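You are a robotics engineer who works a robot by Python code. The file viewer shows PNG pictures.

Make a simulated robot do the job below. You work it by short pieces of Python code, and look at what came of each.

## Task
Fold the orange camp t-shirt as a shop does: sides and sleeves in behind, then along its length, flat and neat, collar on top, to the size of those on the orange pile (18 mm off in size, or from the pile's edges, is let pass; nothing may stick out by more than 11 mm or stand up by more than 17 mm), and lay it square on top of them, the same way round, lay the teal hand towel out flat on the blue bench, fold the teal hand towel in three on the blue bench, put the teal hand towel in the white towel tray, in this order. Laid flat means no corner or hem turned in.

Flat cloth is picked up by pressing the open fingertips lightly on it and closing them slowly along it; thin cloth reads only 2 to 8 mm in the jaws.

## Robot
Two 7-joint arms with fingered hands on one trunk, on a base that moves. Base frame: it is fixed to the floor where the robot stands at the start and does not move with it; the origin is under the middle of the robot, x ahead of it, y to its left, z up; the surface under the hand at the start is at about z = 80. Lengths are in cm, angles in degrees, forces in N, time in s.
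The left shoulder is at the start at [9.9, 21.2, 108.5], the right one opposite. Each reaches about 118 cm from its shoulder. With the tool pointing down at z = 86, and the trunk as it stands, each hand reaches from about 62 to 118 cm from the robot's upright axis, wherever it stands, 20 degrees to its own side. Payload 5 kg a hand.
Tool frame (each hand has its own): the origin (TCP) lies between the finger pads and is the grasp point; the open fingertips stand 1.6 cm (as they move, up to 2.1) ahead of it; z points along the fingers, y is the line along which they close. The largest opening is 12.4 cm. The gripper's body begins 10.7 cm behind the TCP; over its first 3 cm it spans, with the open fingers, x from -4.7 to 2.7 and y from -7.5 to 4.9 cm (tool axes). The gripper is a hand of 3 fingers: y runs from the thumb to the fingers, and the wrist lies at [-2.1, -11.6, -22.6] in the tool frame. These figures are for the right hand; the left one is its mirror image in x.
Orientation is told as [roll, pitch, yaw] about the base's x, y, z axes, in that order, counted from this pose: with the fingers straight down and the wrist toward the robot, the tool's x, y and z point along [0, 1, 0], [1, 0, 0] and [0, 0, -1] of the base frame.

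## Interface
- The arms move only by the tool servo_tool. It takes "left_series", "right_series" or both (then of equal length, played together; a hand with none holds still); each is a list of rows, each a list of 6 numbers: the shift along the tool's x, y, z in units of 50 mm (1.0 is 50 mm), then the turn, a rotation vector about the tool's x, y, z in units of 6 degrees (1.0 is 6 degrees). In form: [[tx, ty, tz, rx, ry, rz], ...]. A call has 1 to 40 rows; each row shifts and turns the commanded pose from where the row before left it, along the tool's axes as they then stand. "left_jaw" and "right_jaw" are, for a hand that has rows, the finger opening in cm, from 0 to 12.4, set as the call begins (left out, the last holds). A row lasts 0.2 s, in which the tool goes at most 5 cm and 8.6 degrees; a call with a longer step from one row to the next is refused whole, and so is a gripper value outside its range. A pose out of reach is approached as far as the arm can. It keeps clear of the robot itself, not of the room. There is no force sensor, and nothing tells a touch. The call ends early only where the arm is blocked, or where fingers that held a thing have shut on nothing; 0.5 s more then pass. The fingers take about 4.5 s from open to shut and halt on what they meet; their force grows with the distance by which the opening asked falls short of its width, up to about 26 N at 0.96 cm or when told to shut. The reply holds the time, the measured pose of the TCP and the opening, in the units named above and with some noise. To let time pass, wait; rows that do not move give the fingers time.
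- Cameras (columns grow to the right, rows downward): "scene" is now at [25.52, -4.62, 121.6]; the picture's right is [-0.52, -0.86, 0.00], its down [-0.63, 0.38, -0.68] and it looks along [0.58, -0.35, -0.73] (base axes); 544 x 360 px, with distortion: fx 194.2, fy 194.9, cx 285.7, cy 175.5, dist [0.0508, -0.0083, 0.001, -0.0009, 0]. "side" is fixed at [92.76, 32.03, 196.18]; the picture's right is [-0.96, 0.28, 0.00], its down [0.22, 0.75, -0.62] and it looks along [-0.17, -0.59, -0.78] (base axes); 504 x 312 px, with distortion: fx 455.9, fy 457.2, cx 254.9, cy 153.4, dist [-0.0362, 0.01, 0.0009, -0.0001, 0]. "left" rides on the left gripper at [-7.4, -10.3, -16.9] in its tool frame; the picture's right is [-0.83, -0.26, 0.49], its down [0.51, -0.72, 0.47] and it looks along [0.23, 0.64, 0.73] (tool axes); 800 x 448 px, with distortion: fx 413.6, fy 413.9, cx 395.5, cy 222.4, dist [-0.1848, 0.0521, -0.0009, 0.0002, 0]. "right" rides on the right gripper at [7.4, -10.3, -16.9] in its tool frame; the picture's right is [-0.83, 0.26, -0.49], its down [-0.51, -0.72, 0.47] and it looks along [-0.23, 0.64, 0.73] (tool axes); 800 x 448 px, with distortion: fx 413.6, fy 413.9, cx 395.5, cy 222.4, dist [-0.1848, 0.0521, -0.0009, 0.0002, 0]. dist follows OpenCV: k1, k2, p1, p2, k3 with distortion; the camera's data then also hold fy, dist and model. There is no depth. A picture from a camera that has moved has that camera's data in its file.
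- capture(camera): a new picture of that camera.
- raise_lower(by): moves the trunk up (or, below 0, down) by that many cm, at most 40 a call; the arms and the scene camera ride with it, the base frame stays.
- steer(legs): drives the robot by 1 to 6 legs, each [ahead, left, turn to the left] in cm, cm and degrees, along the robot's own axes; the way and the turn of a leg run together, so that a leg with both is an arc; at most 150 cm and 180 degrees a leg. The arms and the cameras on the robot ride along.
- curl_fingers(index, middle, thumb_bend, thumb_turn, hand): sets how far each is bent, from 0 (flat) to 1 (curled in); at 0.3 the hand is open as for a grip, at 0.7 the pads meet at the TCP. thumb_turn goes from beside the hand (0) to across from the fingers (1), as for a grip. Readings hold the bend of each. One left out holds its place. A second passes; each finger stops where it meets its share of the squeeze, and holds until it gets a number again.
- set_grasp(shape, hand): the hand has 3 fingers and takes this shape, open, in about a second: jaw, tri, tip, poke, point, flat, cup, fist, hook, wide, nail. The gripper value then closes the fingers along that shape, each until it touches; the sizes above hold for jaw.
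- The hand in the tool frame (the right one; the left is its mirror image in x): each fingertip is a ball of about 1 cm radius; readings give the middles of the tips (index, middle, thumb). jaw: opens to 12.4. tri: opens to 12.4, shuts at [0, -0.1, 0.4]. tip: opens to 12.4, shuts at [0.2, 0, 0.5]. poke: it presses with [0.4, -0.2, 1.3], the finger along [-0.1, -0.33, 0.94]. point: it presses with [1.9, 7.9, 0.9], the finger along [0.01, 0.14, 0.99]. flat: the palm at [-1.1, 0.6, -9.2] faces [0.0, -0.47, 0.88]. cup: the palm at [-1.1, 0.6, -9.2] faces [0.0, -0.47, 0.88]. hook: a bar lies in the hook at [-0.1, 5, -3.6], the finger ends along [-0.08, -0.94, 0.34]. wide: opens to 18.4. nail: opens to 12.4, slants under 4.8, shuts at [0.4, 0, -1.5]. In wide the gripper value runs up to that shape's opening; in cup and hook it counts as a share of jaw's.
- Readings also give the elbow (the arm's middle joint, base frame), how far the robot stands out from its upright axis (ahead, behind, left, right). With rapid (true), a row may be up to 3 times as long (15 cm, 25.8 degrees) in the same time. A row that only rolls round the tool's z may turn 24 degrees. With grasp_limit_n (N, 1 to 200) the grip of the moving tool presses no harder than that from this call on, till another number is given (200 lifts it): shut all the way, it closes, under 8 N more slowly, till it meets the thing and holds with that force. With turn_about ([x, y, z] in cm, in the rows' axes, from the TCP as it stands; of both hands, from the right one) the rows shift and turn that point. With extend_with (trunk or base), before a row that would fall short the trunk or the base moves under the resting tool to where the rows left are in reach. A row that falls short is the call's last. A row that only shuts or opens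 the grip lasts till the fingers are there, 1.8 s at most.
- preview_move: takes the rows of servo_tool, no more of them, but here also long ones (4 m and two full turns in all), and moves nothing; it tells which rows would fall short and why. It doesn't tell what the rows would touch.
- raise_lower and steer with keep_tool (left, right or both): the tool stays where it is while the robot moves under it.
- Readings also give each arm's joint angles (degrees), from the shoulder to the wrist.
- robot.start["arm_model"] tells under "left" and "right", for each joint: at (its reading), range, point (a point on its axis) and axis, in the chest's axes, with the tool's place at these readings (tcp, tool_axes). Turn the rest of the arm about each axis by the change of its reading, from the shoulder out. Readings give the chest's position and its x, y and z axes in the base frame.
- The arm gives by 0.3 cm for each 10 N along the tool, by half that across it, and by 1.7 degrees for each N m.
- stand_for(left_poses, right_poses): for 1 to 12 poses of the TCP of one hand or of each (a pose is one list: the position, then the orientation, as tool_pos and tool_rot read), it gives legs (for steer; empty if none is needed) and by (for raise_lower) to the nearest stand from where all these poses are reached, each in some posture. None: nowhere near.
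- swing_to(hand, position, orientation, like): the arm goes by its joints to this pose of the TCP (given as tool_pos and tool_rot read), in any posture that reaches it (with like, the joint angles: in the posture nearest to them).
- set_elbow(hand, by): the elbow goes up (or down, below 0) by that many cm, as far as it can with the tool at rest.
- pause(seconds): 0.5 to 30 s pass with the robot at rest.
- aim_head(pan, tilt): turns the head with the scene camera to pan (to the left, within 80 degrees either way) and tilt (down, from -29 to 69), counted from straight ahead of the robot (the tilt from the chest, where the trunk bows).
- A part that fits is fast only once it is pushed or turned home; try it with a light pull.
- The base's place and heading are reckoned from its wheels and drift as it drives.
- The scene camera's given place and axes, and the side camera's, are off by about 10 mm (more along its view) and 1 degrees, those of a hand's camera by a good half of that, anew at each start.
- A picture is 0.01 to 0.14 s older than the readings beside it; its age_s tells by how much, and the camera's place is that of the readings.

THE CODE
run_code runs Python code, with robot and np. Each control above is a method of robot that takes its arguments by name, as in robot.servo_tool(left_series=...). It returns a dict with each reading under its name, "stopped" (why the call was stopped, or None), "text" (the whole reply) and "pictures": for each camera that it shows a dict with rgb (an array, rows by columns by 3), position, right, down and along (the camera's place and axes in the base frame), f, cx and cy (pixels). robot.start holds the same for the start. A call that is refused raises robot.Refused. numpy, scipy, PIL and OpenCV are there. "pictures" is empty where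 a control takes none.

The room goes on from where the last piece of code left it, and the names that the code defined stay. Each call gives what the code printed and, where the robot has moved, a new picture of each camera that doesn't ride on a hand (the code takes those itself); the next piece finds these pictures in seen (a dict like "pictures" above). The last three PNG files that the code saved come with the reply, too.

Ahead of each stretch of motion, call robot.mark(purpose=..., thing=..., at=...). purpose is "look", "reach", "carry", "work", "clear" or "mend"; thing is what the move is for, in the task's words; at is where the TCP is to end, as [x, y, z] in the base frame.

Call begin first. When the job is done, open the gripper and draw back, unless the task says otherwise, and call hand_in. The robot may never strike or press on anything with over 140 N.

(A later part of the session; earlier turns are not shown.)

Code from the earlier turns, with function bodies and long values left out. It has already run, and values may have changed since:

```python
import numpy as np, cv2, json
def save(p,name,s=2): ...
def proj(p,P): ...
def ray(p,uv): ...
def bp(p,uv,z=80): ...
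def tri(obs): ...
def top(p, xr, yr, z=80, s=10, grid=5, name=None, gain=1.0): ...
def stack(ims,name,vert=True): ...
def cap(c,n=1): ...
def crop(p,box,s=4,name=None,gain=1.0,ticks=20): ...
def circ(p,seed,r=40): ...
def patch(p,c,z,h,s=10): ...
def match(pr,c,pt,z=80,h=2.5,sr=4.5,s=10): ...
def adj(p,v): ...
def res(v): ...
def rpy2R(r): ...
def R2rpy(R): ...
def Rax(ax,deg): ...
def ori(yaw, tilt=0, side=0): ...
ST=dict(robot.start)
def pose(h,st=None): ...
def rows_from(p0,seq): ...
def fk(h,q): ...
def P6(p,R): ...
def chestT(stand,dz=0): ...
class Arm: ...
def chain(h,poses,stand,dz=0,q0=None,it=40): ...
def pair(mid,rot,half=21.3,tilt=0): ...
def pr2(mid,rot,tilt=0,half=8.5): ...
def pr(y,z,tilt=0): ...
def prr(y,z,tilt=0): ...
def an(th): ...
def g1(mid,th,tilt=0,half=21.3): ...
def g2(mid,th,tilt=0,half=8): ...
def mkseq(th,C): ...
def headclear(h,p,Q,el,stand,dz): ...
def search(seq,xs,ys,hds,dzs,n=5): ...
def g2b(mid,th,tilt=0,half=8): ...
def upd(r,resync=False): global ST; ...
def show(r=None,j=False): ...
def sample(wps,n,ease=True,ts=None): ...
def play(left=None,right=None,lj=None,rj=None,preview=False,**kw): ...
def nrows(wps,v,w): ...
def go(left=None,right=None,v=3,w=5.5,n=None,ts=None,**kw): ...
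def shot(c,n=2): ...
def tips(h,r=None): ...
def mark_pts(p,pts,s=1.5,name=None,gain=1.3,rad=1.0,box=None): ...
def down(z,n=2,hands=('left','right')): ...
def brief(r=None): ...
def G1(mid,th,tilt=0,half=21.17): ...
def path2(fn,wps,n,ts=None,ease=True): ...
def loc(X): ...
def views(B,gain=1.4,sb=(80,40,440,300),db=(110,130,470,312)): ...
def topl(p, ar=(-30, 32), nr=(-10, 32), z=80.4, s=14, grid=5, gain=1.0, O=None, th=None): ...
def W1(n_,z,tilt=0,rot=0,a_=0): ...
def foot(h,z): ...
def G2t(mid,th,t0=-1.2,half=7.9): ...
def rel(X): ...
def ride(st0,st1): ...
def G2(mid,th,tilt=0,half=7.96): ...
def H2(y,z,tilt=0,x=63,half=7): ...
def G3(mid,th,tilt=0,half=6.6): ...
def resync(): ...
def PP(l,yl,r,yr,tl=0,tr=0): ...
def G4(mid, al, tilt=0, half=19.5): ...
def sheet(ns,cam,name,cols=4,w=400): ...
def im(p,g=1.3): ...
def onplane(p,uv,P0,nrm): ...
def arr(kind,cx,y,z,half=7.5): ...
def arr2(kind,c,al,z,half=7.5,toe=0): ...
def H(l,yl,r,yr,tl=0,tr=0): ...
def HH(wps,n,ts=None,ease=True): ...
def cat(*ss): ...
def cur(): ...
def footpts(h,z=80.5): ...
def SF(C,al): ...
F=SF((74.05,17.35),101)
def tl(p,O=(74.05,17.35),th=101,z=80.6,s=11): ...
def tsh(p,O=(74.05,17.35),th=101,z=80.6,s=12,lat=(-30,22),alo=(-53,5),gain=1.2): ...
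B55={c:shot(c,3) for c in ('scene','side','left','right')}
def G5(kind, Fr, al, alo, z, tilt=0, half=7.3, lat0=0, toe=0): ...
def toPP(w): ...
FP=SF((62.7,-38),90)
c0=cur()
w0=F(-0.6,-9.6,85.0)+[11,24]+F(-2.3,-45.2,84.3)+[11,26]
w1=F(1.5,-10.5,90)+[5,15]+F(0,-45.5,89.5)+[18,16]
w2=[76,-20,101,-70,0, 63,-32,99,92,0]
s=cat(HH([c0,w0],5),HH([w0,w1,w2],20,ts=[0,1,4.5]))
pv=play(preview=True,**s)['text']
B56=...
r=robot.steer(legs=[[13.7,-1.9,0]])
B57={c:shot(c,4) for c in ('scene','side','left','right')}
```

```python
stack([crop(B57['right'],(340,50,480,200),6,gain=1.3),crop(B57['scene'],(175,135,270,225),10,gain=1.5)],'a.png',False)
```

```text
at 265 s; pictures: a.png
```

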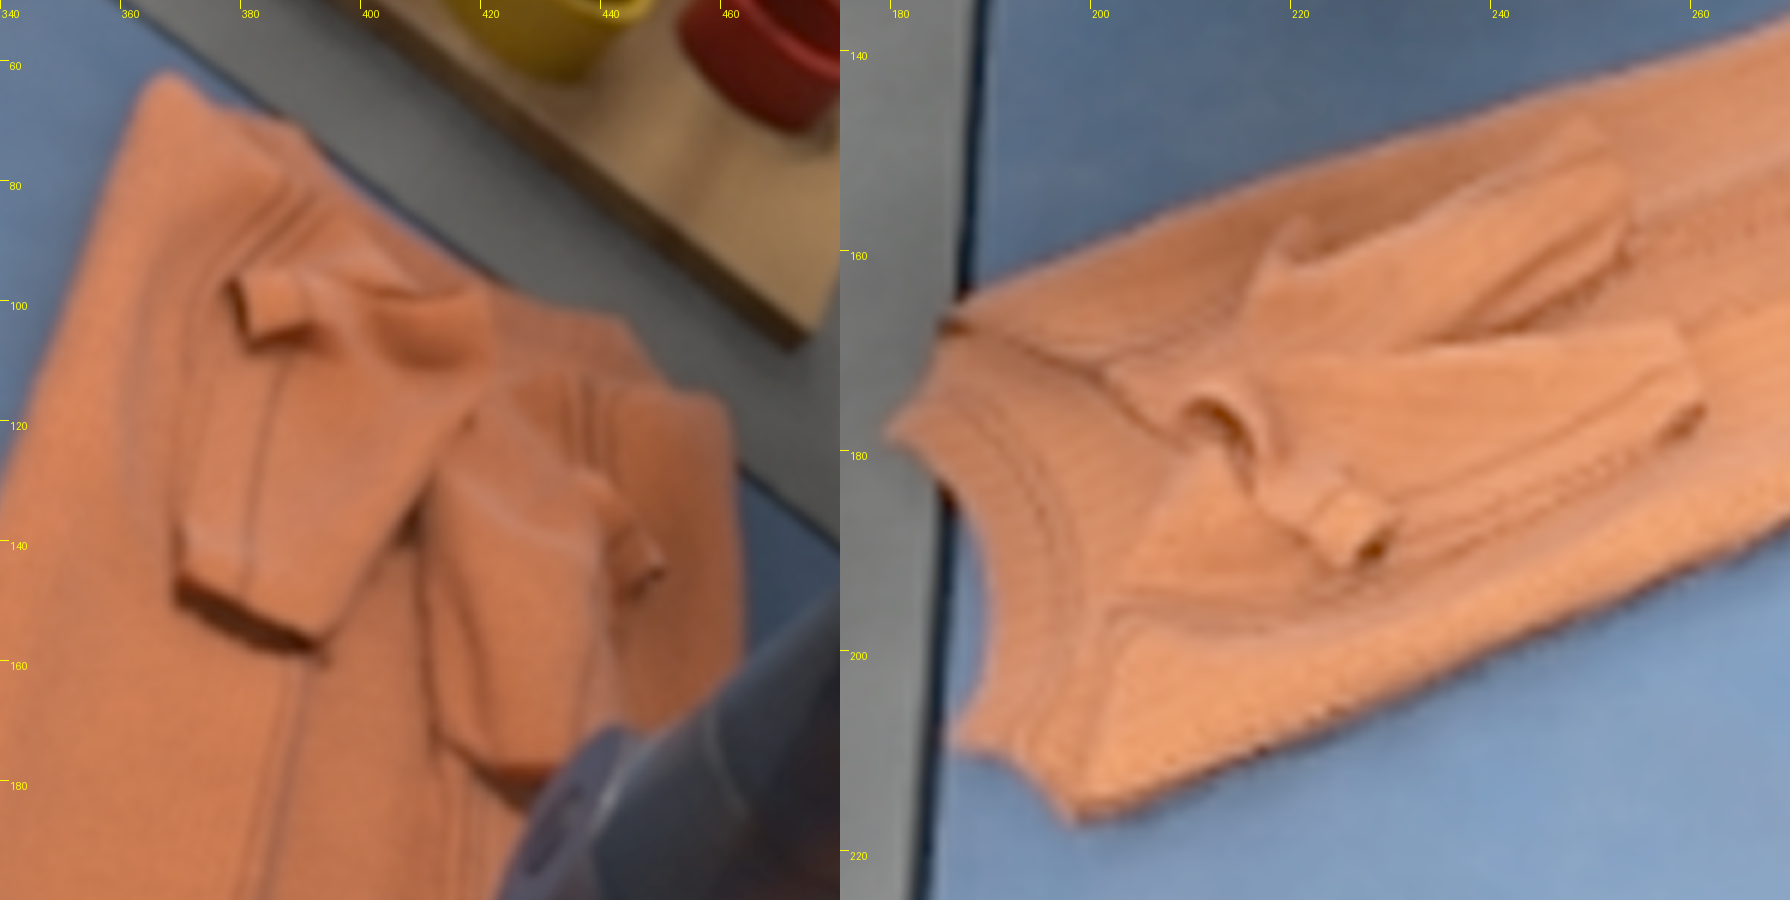

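```python
a,n=an(101); O=np.array([74.05,17.35,0])
def sf(P): d=np.array(P)-O; return 'lat %.1f along %.1f z %.1f'%(-d@n,d@a,P[2])
for nm,obs in dict(loop=[('scene',(212.5,172.5)),('right',(419,98))],tip1=[('scene',(226,191)),('right',(379,96))],tip1b=[('scene',(230,186)),('right',(382,107))],und1=[('scene',(261,175)),('right',(369,146))],
    und1b=[('scene',(257.5,167)),('right',(393,156))],tip2=[('scene',(221,157)),('right',(450,145))],nearcorner=[('scene',(199,217)),('right',(367,62))],farcorner=[('scene',(186,166.5)),('right',(460,117))],
    hemnear=[('scene',(354,150)),('right',(266,363)),('left',(657,210))],hemfar=[('scene',(320,119.5)),('left',(467,277))]).items():
    P,e=tri([(B57[c],uv) for c,uv in obs]); print(nm,sf(P),e)
tsh(B57['left'],s=25,lat=(-15,14),alo=(-56,-26),z=80.7).save('a.png')
```

```text
loop lat -0.7 along -8.0 z 83.8 [0.04, 0.04]
tip1 lat -5.9 along -9.1 z 81.5 [0.06, 0.06]
tip1b lat -4.9 along -10.6 z 81.2 [0.1, 0.1]
und1 lat -5.3 along -19.0 z 81.2 [0.1, 0.1]
und1b lat -2.1 along -19.3 z 81.6 [0.11, 0.11]
tip2 lat 6.3 along -11.7 z 81.9 [0.03, 0.03]
nearcorner lat -9.1 along -1.5 z 80.4 [0.21, 0.21]
farcorner lat 8.6 along -2.2 z 80.8 [0.06, 0.06]
hemnear lat -9.6 along -48.2 z 81.0 [0.1, 0.21, 0.26]
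hemfar lat 9.1 along -49.0 z 81.2 [0.04, 0.04]
at 265 s; pictures: a.png
```

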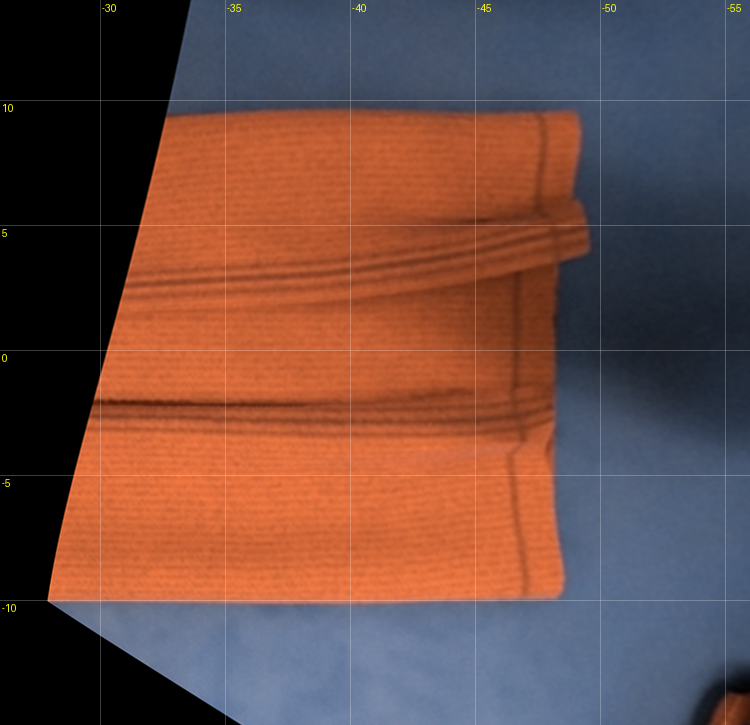

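```python
c0=cur()
w=F(7.1,-47.5,85)+[-79,2.8]+F(-7.4,-46.9,85)+[101,-5.2]
s=HH([c0,w],7)
pv=play(preview=True,**s)['text']; print(pv[:200])
if pv.startswith('every row'):
    r=play(**s); show(j=True)
    B58={c:shot(c,3) for c in ('left','right')}
    stack([mark_pts(B58['left'],footpts('left',80.6),s=1.2),mark_pts(B58['right'],footpts('right',80.6),s=1.2)],'a.png',True)
    stack([tsh(B58[c],s=22,lat=(-15,14),alo=(-56,-30),z=80.7) for c in ('left','right')],'b.png',False)
    for h in ('left','right'): print([sf(p) for p in tips(h)])
```

```text
every row is in reach
left fingertips at the last pose, as now bent (base frame): [[90.0, -31.0, 84.4], [92.2, -30.4, 84.4], [89.6, -24.8, 84.9]]
right fingertips at the last pose, as now bent (base frame): [[74.5, -27.3, 84.6], [77.0, -26.8, 84.7], [76.6, -33.1, 84.2]]
every row is in reach
left fingertips at the last pose, as now bent (base frame): [[90.0, -31.0, 84.4], [92.2, -30.4, 84.4], [89.6, -24.8, 84.9]]
right fingertips at the last pose, as now bent (base f
t 266.6 stopped None
left [90.23, -28.02, 85.05] [-0.1, 2.8, -79.0] w 4.09 err [ 0.15 -0.1   0.05] 0.1 [0.57, 0.57, 0.57, 1.0] ([124.9, -18.0, -87.6, 49.8, 102.4, -60.4, -27.8], [62.18, 16.81, 107.31])
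right [76.01, -30.12, 84.82] [0.2, -5.3, 100.9] w 4.13 err [ 0.28 -0.02 -0.18] 0.2 [0.57, 0.57, 0.57, 1.0] ([-33.3, 93.2, 66.1, 103.8, 131.6, -75.0, -78.4], [40.59, -61.59, 109.01])
['lat 6.4 along -50.6 z 84.4', 'lat 8.7 along -50.5 z 84.5', 'lat 7.2 along -44.6 z 84.9']
['lat -8.0 along -43.9 z 84.6', 'lat -5.5 along -44.0 z 84.7', 'lat -7.2 along -50.0 z 84.3']
at 267 s; pictures: scene, side, a.png, b.png
```

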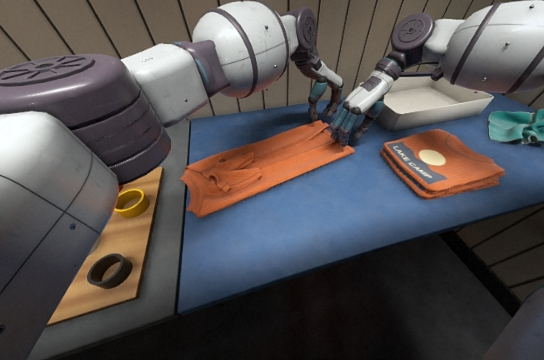

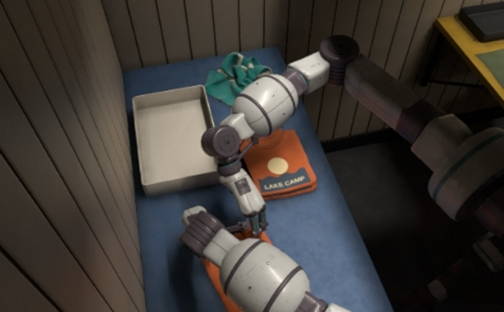

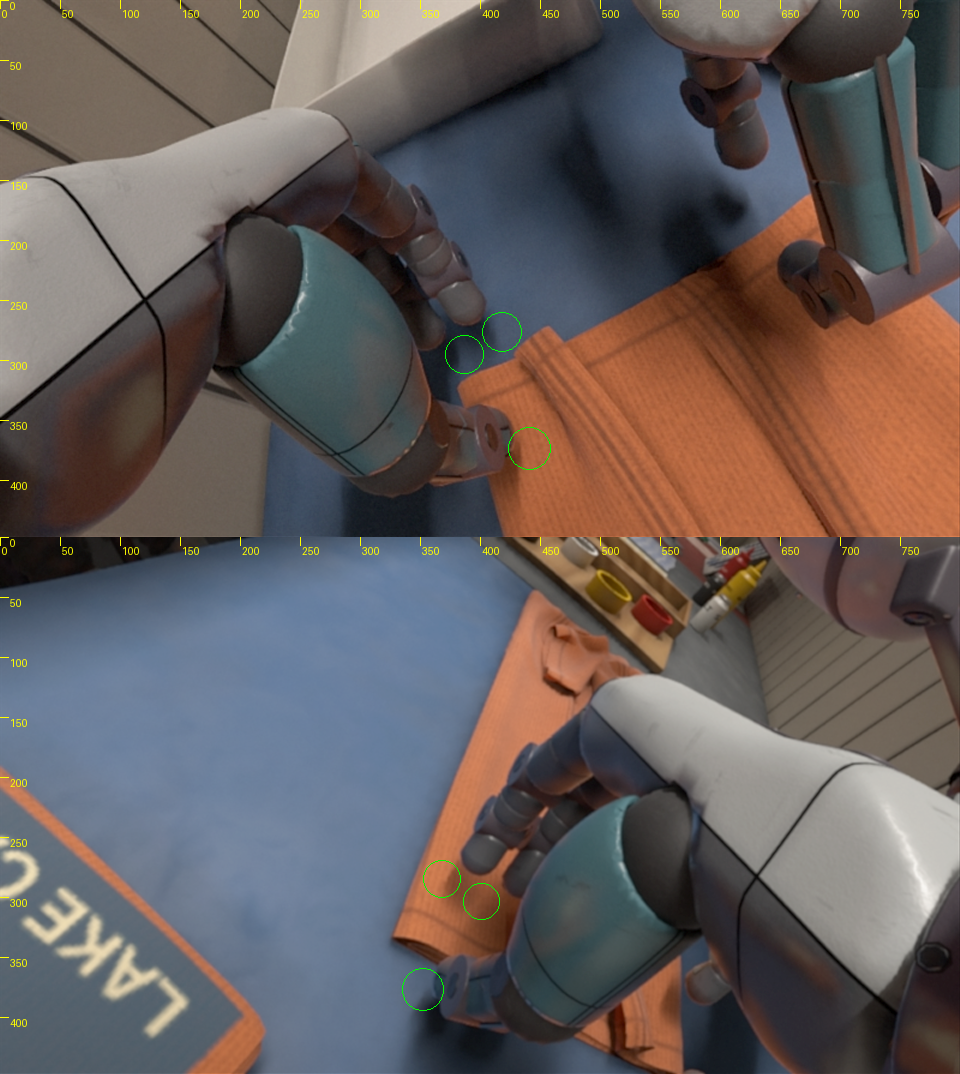

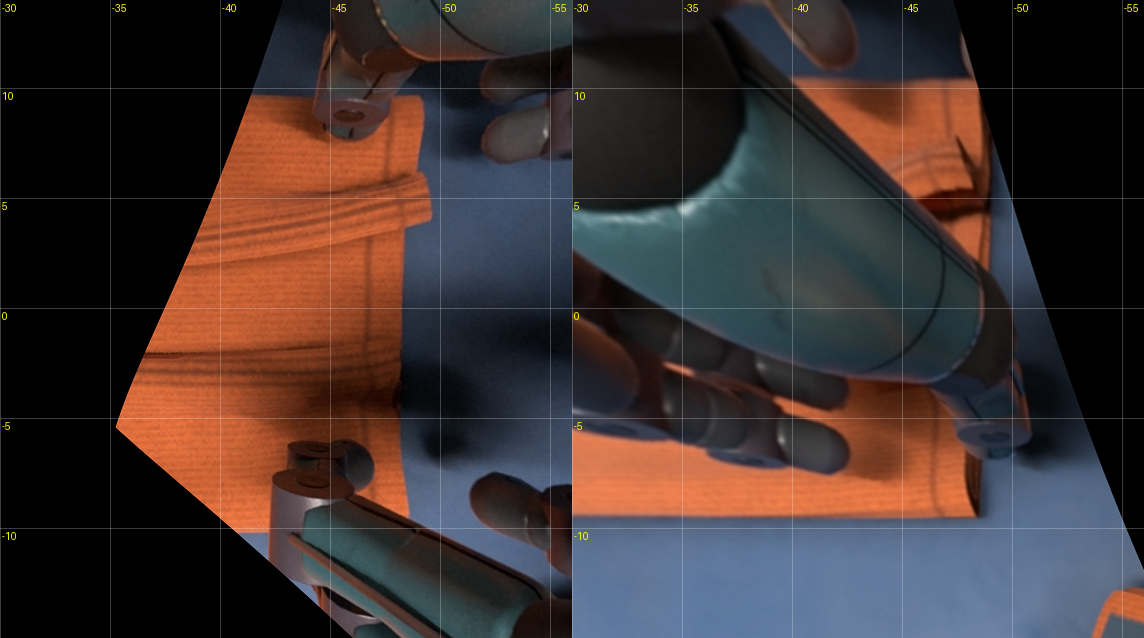

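```python
c0=cur()
w=F(7.1,-47.5,81.62)+[-79,2.8]+F(-7.3,-46.9,81.72)+[101,-5.2]
r=play(**HH([c0,w],3)); show()
w2=F(7.1,-46.0,81.62)+[-79,1.2]+F(-7.3,-45.4,81.72)+[101,-3.2]
r=play(lj=0,rj=0,**cat(HH([w,w2],7,ease=False),HH([w2,w2],2))); show()
robot.mark(purpose="work",thing="orange camp t-shirt (fold along its length)",at=F(0,-6,85))
w3=F(7.2,-42,88)+[-79,-2]+F(-7.4,-41.5,88)+[101,2]
r=play(**HH([w2,w3],4)); show()
B59={c:shot(c,2) for c in ('scene','left','right')}
stack([im(B59['left'],1.2),im(B59['right'],1.2)],'a.png',True)
crop(B59['scene'],(160,80,380,220),5,'b.png',gain=1.4)
```

```text
t 267.7 stopped None
left [90.13, -27.93, 81.92] [0.0, 2.6, -78.9] w 4.09 err [ 0.05 -0.01  0.3 ] 0.2 [0.57, 0.57, 0.57, 1.0] 
right [76.01, -30.15, 81.98] [0.1, -4.7, 100.9] w 4.17 err [ 0.18 -0.07  0.26] 0.5 [0.57, 0.57, 0.56, 1.0] 
t 270.1 stopped None
left [89.83, -26.53, 82.04] [-0.1, 1.3, -78.9] w 0.0 err [ 0.03 -0.08  0.42] 0.2 [0.68, 0.71, 0.7, 1.0] 
right [75.67, -28.55, 81.97] [-0.3, -3.3, 101.0] w 0.0 err [0.12 0.06 0.25] 0.3 [0.7, 0.71, 0.7, 1.0] 
t 272.4 stopped None
left [89.33, -22.44, 88.02] [-0.4, -2.0, -78.8] w 0.0 err [0.2  0.06 0.02] 0.4 [0.69, 0.72, 0.7, 1.0] 
right [74.97, -24.75, 87.78] [0.1, 2.0, 100.9] w 0.0 err [ 0.27  0.05 -0.22] 0.1 [0.7, 0.71, 0.7, 1.0]
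at 273 s; pictures: scene, side, a.png, b.png
```

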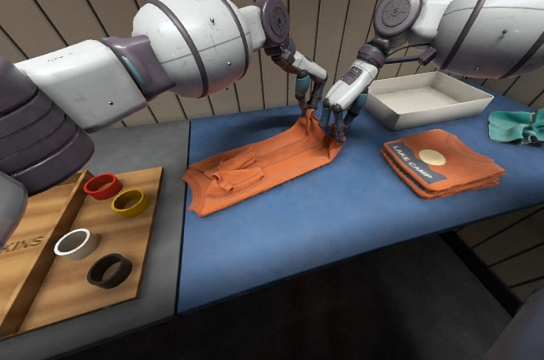

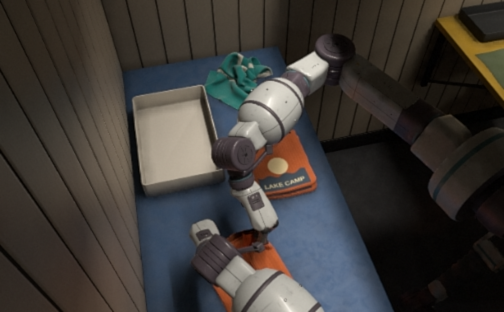

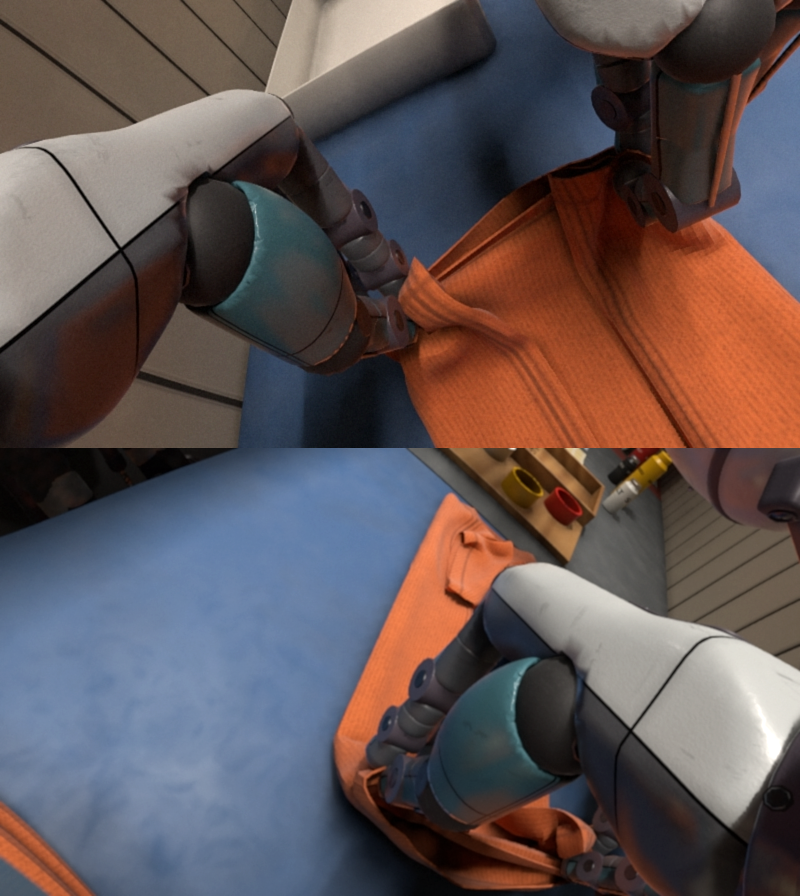

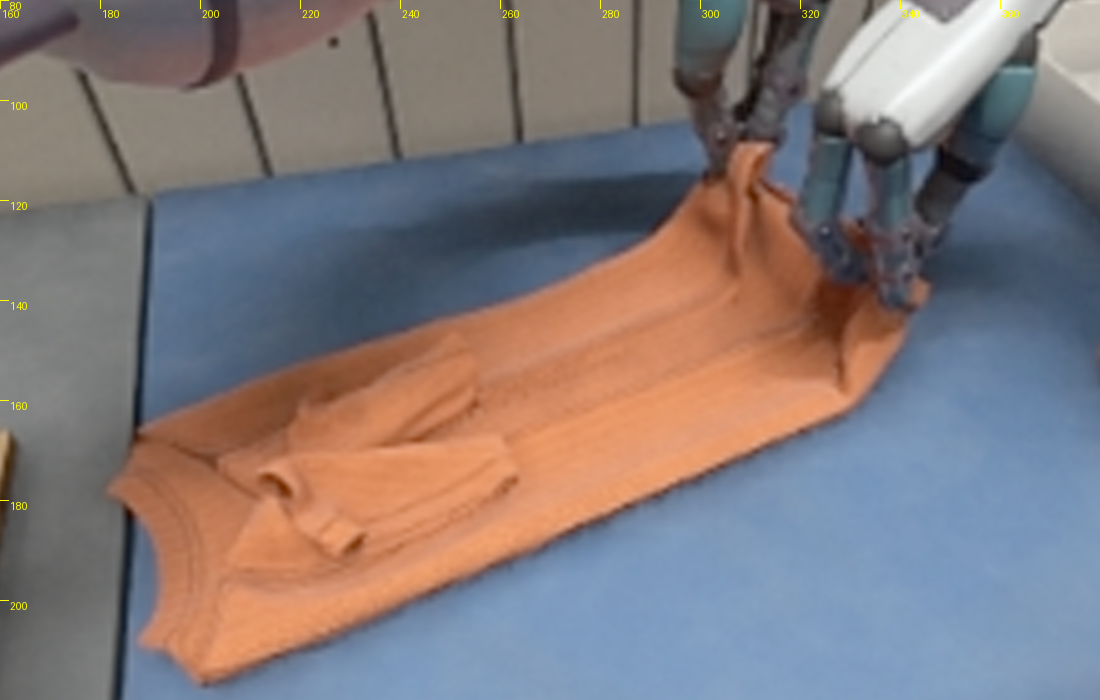

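```python
c0=cur()
def W5(alo,z,t,dl=0.3): return F(7.15,alo-dl,z)+[-79,-t]+F(-7.35,alo+dl,z)+[101,t]
W=[c0,W5(-33,95.5,5),W5(-23.5,98,8),W5(-13.5,94.5,10,0.1),W5(-6.3,85.3,14,0)]
s=HH(W,16)
pv=play(preview=True,**s)['text']; print(pv[:300])
if pv.startswith('every row'):
    r=play(**s); show(j=True)
    B60={c:shot(c,3) for c in ('scene','side','left','right')}
    stack([im(B60['left'],1.2),im(B60['right'],1.2)],'b.png',True)
    stack([tsh(B60[c],s=16,lat=(-15,14),alo=(-32,5),z=81.2) for c in ('scene','left','right')],'a.png',False)
```

```text
every row is in reach
left fingertips at the last pose, as now bent (base frame): [[81.6, 11.7, 84.8], [84.0, 12.6, 84.9], [82.1, 13.6, 84.6]]
right fingertips at the last pose, as now bent (base frame): [[67.2, 9.6, 84.6], [69.8, 10.3, 84.7], [68.8, 8.8, 85.1]]
every row is in reach
left fingertips at the last pose, as now bent (base frame): [[81.6, 11.7, 84.8], [84.0, 12.6, 84.9], [82.1, 13.6, 84.6]]
right fingertips at the last pose, as now bent (base frame): [[67.2, 9.6, 84.6], [69.8, 10.3, 84.7], [68.8, 8.8, 85.1]]
t 276.5 stopped None
left [82.32, 12.51, 85.28] [-0.2, -13.6, -78.9] w 0.0 err [ 0.05 -0.02 -0.02] 0.4 [0.69, 0.72, 0.7, 1.0] ([113.0, 36.0, -76.2, 96.5, 110.9, -55.6, -41.0], [48.2, 58.3, 99.81])
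right [68.3, 9.77, 85.16] [-0.1, 13.8, 101.0] w 0.0 err [ 0.26  0.01 -0.14] 0.2 [0.7, 0.71, 0.7, 1.0] ([-31.9, 137.4, 66.3, 120.8, 106.8, -52.5, -18.0], [65.2, -38.01, 120.81])
at 277 s; pictures: scene, side, b.png, a.png
```

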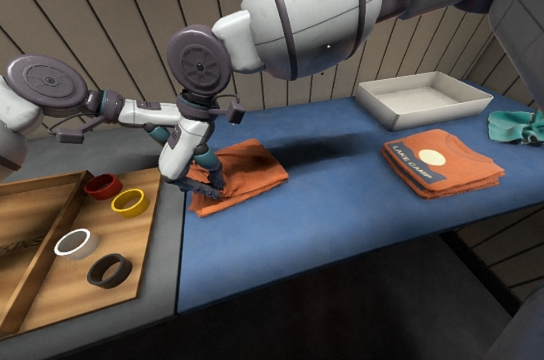

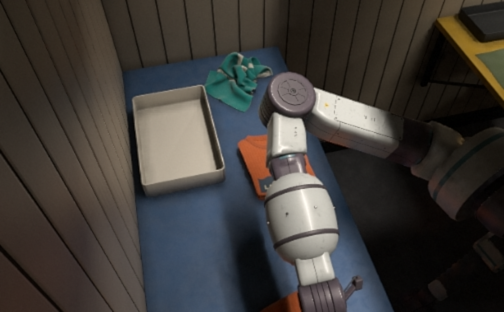

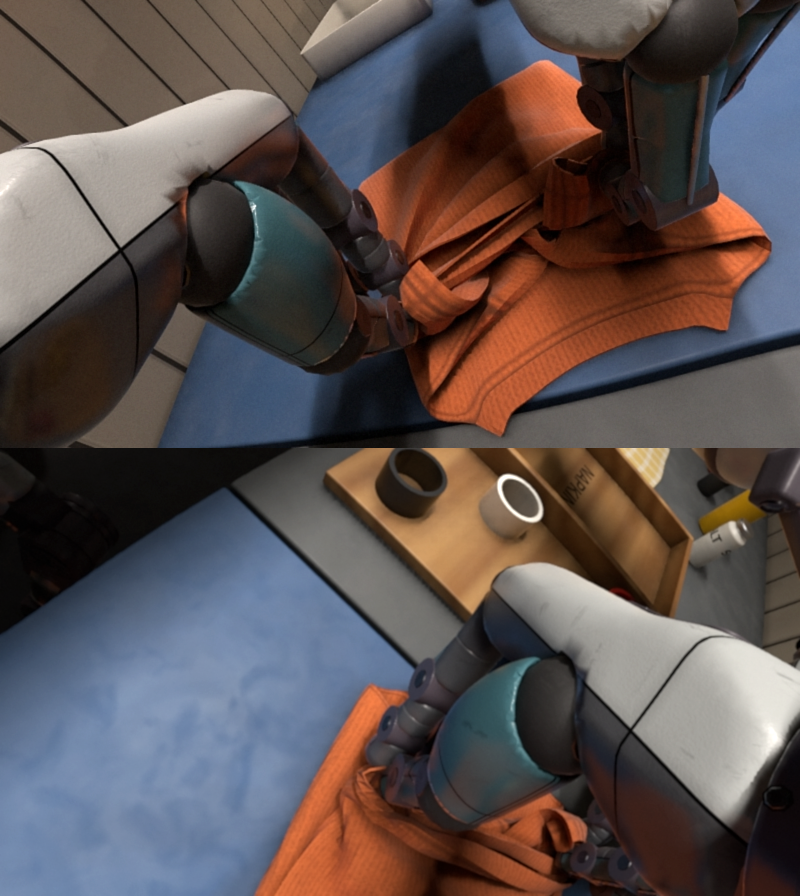

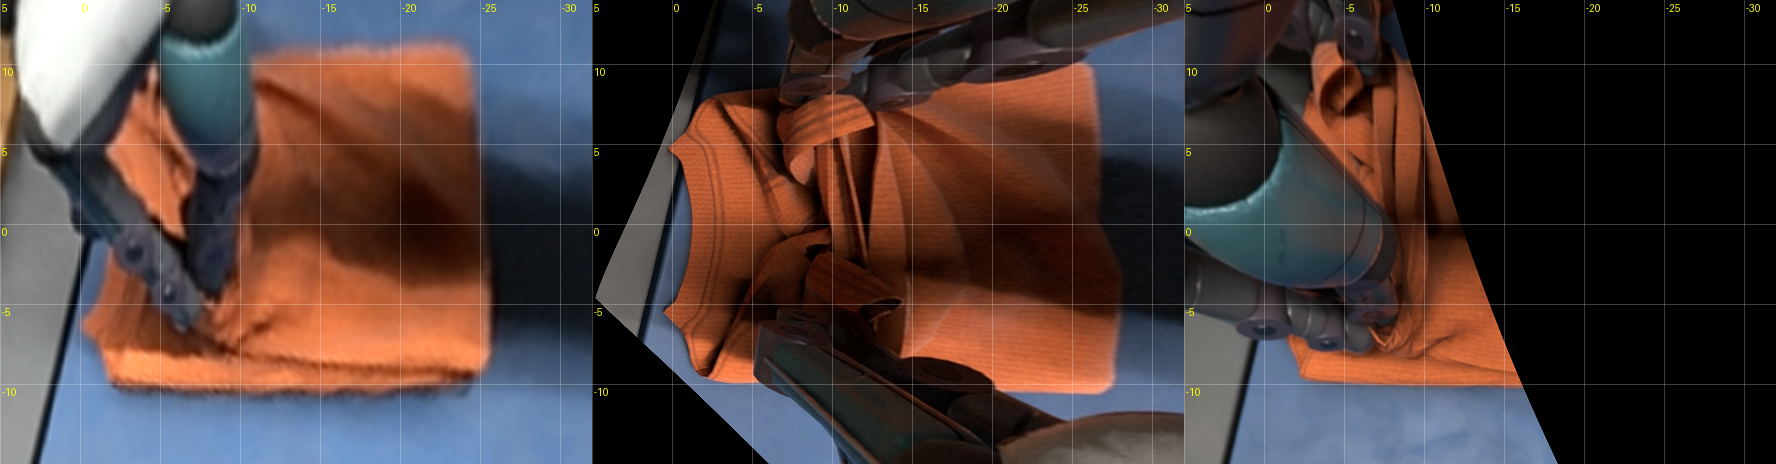

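```python
crop(B60['left'],(340,40,790,448),3.2,'a.png',gain=1.5)
crop(B60['scene'],(170,125,300,225),10,'b.png',gain=1.5)
crop(B60['right'],(240,220,660,448),3.5,'c.png',gain=1.5)
```

```text
at 277 s; pictures: a.png, b.png, c.png
```

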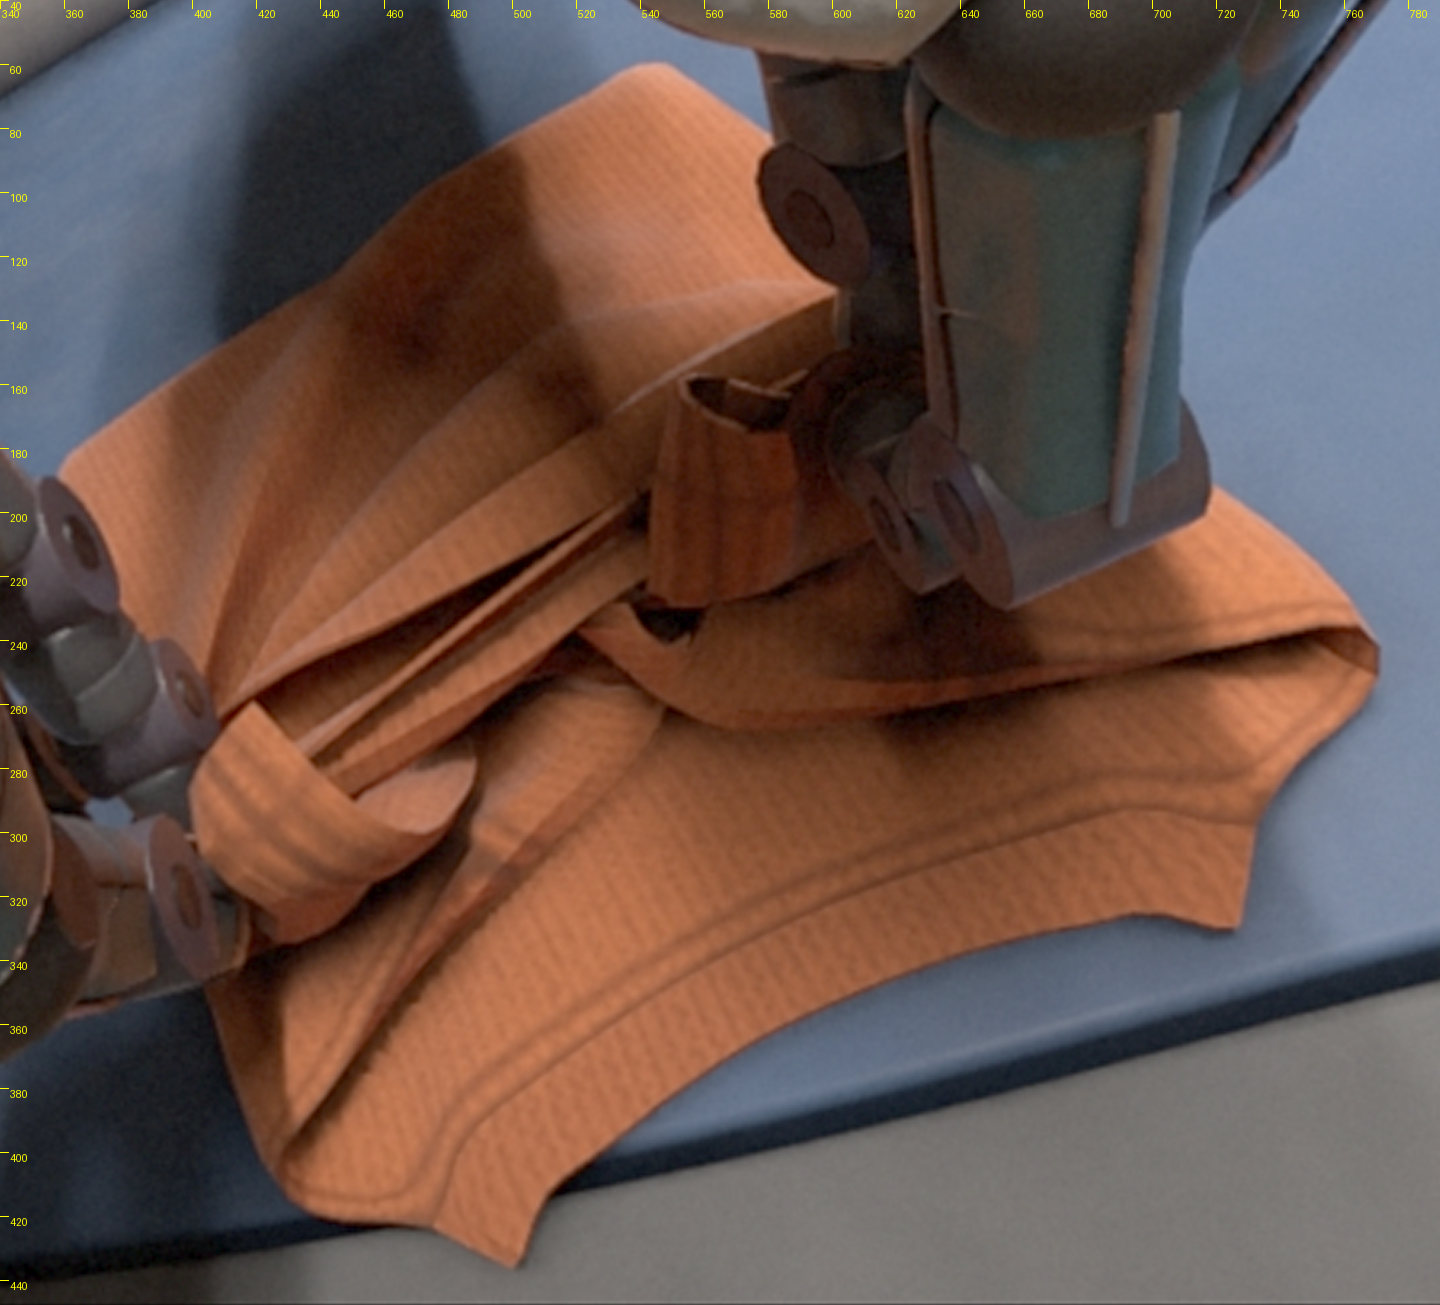

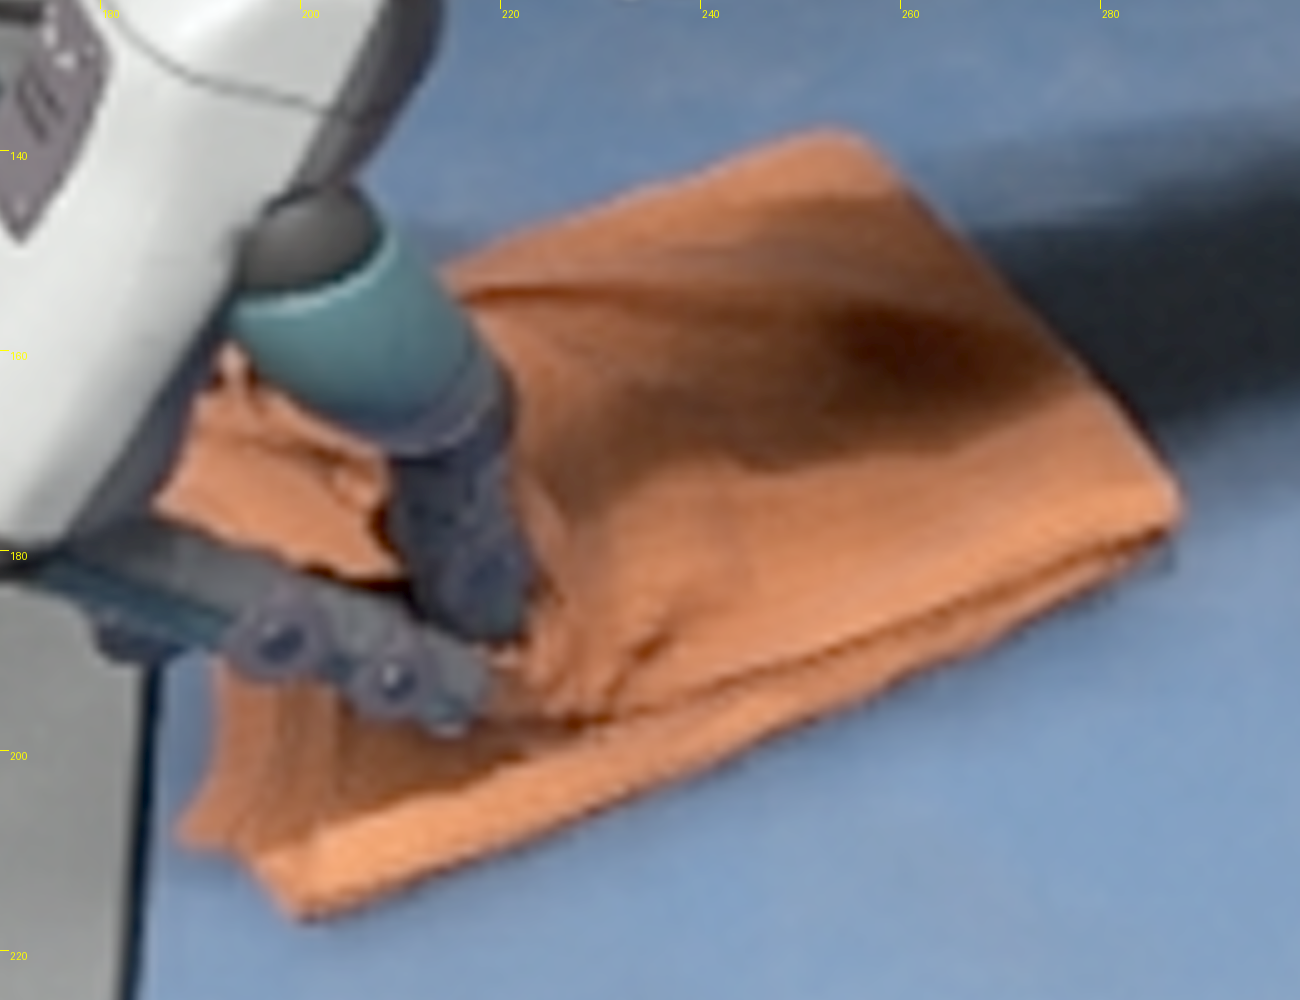

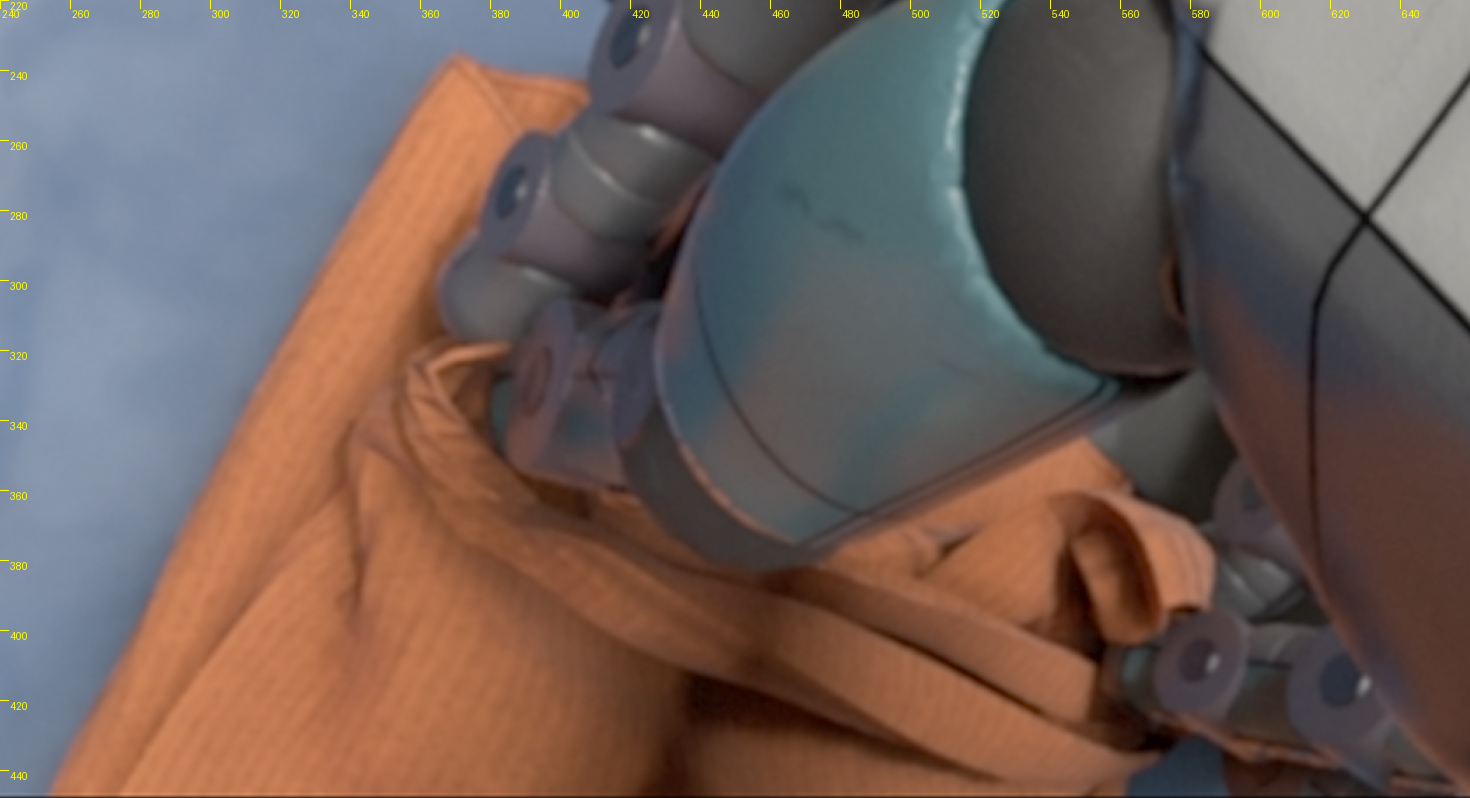

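```python
c0=cur()
w=F(7.5,-4.4,83.5)+[-79,-28]+F(-8.4,-3.9,83.5)+[101,26]
s=HH([c0,w],4)
w2=F(7.5,-3.6,84.0)+[-79,-28]+F(-8.4,-3.1,84.0)+[101,26]
w3=F(7.5,1.5,85.5)+[-79,-20]+F(-8.4,1.5,85.5)+[101,14]
s2=cat(HH([w,w2],5),HH([w2,w3],4))
pv=play(preview=True,**cat(s,s2))['text']; print(pv[:400])
if pv.startswith('every row'):
    r=play(**s); show(j=True)
    B61={c:shot(c,3) for c in ('scene','side','left','right')}
    stack([im(B61['left'],1.3),im(B61['right'],1.3)],'b.png',True)
    crop(B61['scene'],(170,125,300,225),8,'a.png',gain=1.5)
```

```text
every row is in reach
left fingertips at the last pose, as now bent (base frame): [[80.4, 19.4, 85.1], [82.8, 20.3, 85.1], [81.0, 21.2, 84.7]]
right fingertips at the last pose, as now bent (base frame): [[64.7, 17.0, 84.8], [67.3, 17.8, 84.8], [66.3, 16.2, 85.3]]
every row is in reach
left fingertips at the last pose, as now bent (base frame): [[80.4, 19.4, 85.1], [82.8, 20.3, 85.1], [81.0, 21.2, 84.7]]
right fingertips at the last pose, as now bent (base frame): [[64.7, 17.0, 84.8], [67.3, 17.8, 84.8], [66.3, 16.2, 85.3]]
t 277.9 stopped None
left [82.36, 14.46, 83.41] [0.2, -28.0, -79.1] w 0.0 err [ 0.11 -0.   -0.09] 0.2 [0.69, 0.72, 0.7, 1.0] ([101.7, 39.5, -67.7, 95.5, 121.0, -51.1, -56.2], [43.9, 59.9, 93.29])
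right [66.89, 11.97, 83.34] [-0.2, 25.8, 100.9] w 0.0 err [ 0.34  0.05 -0.16] 0.3 [0.7, 0.71, 0.7, 1.0] ([-34.0, 146.6, 68.0, 118.9, 101.1, -61.7, -8.0], [68.08, -30.71, 121.12])
at 280 s; pictures: scene, side, b.png, a.png
```

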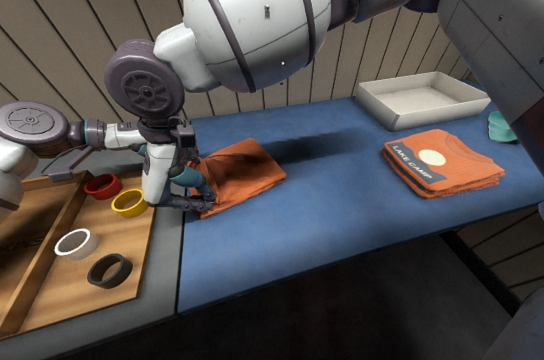

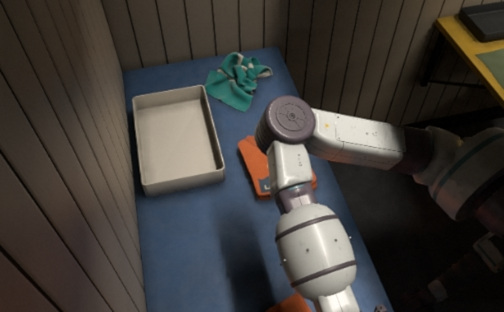

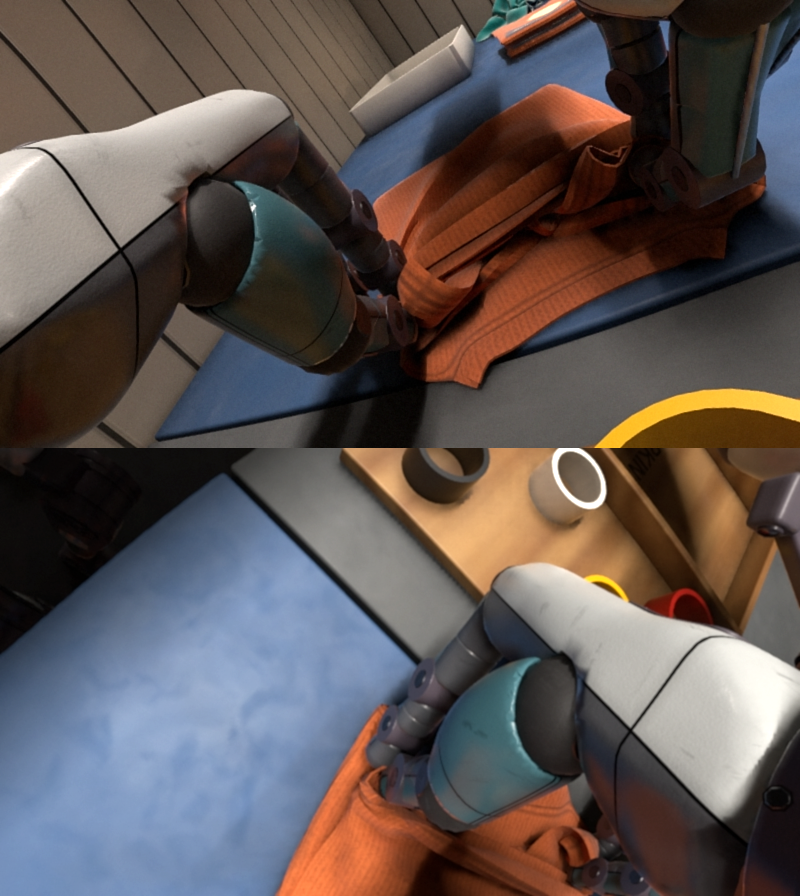

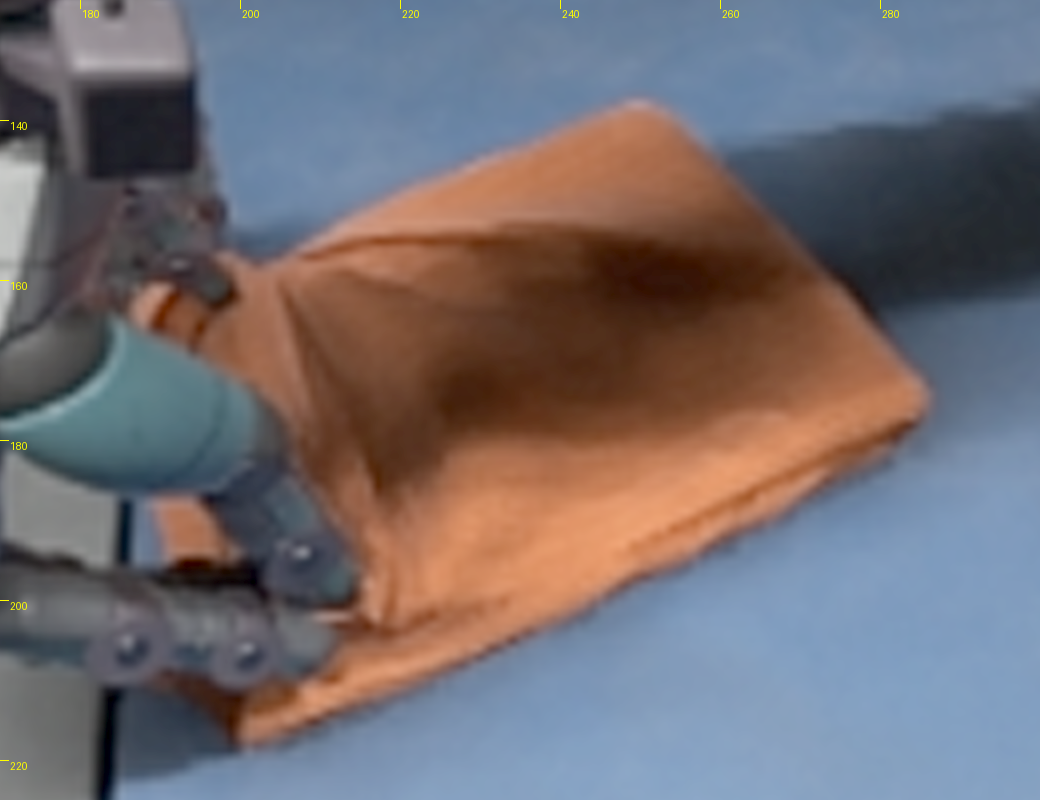

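```python
print('left cam',np.round(B61['left']['position'],1))
stack([tsh(B61['scene'],s=18,lat=(-15,14),alo=(-32,5),z=81.3),tsh(B61['side'],s=18,lat=(-15,14),alo=(-32,5),z=81.3),tsh(B61['left'],s=18,lat=(-15,14),alo=(-32,5),z=80.4)],'a.png',False)
# pile for comparison in the same cameras
stack([top(B61['scene'],(48,78),(-68,-32),83.6,18,gain=1.3),top(B56['side'],(48,78),(-68,-32),83.6,18,gain=1.3),top(B55['side'],(48,78),(-68,-32),83.6,18,gain=1.3)],'b.png',False)
```

```text
left cam [71.9 29.6 93.2]
at 280 s; pictures: a.png, b.png
```

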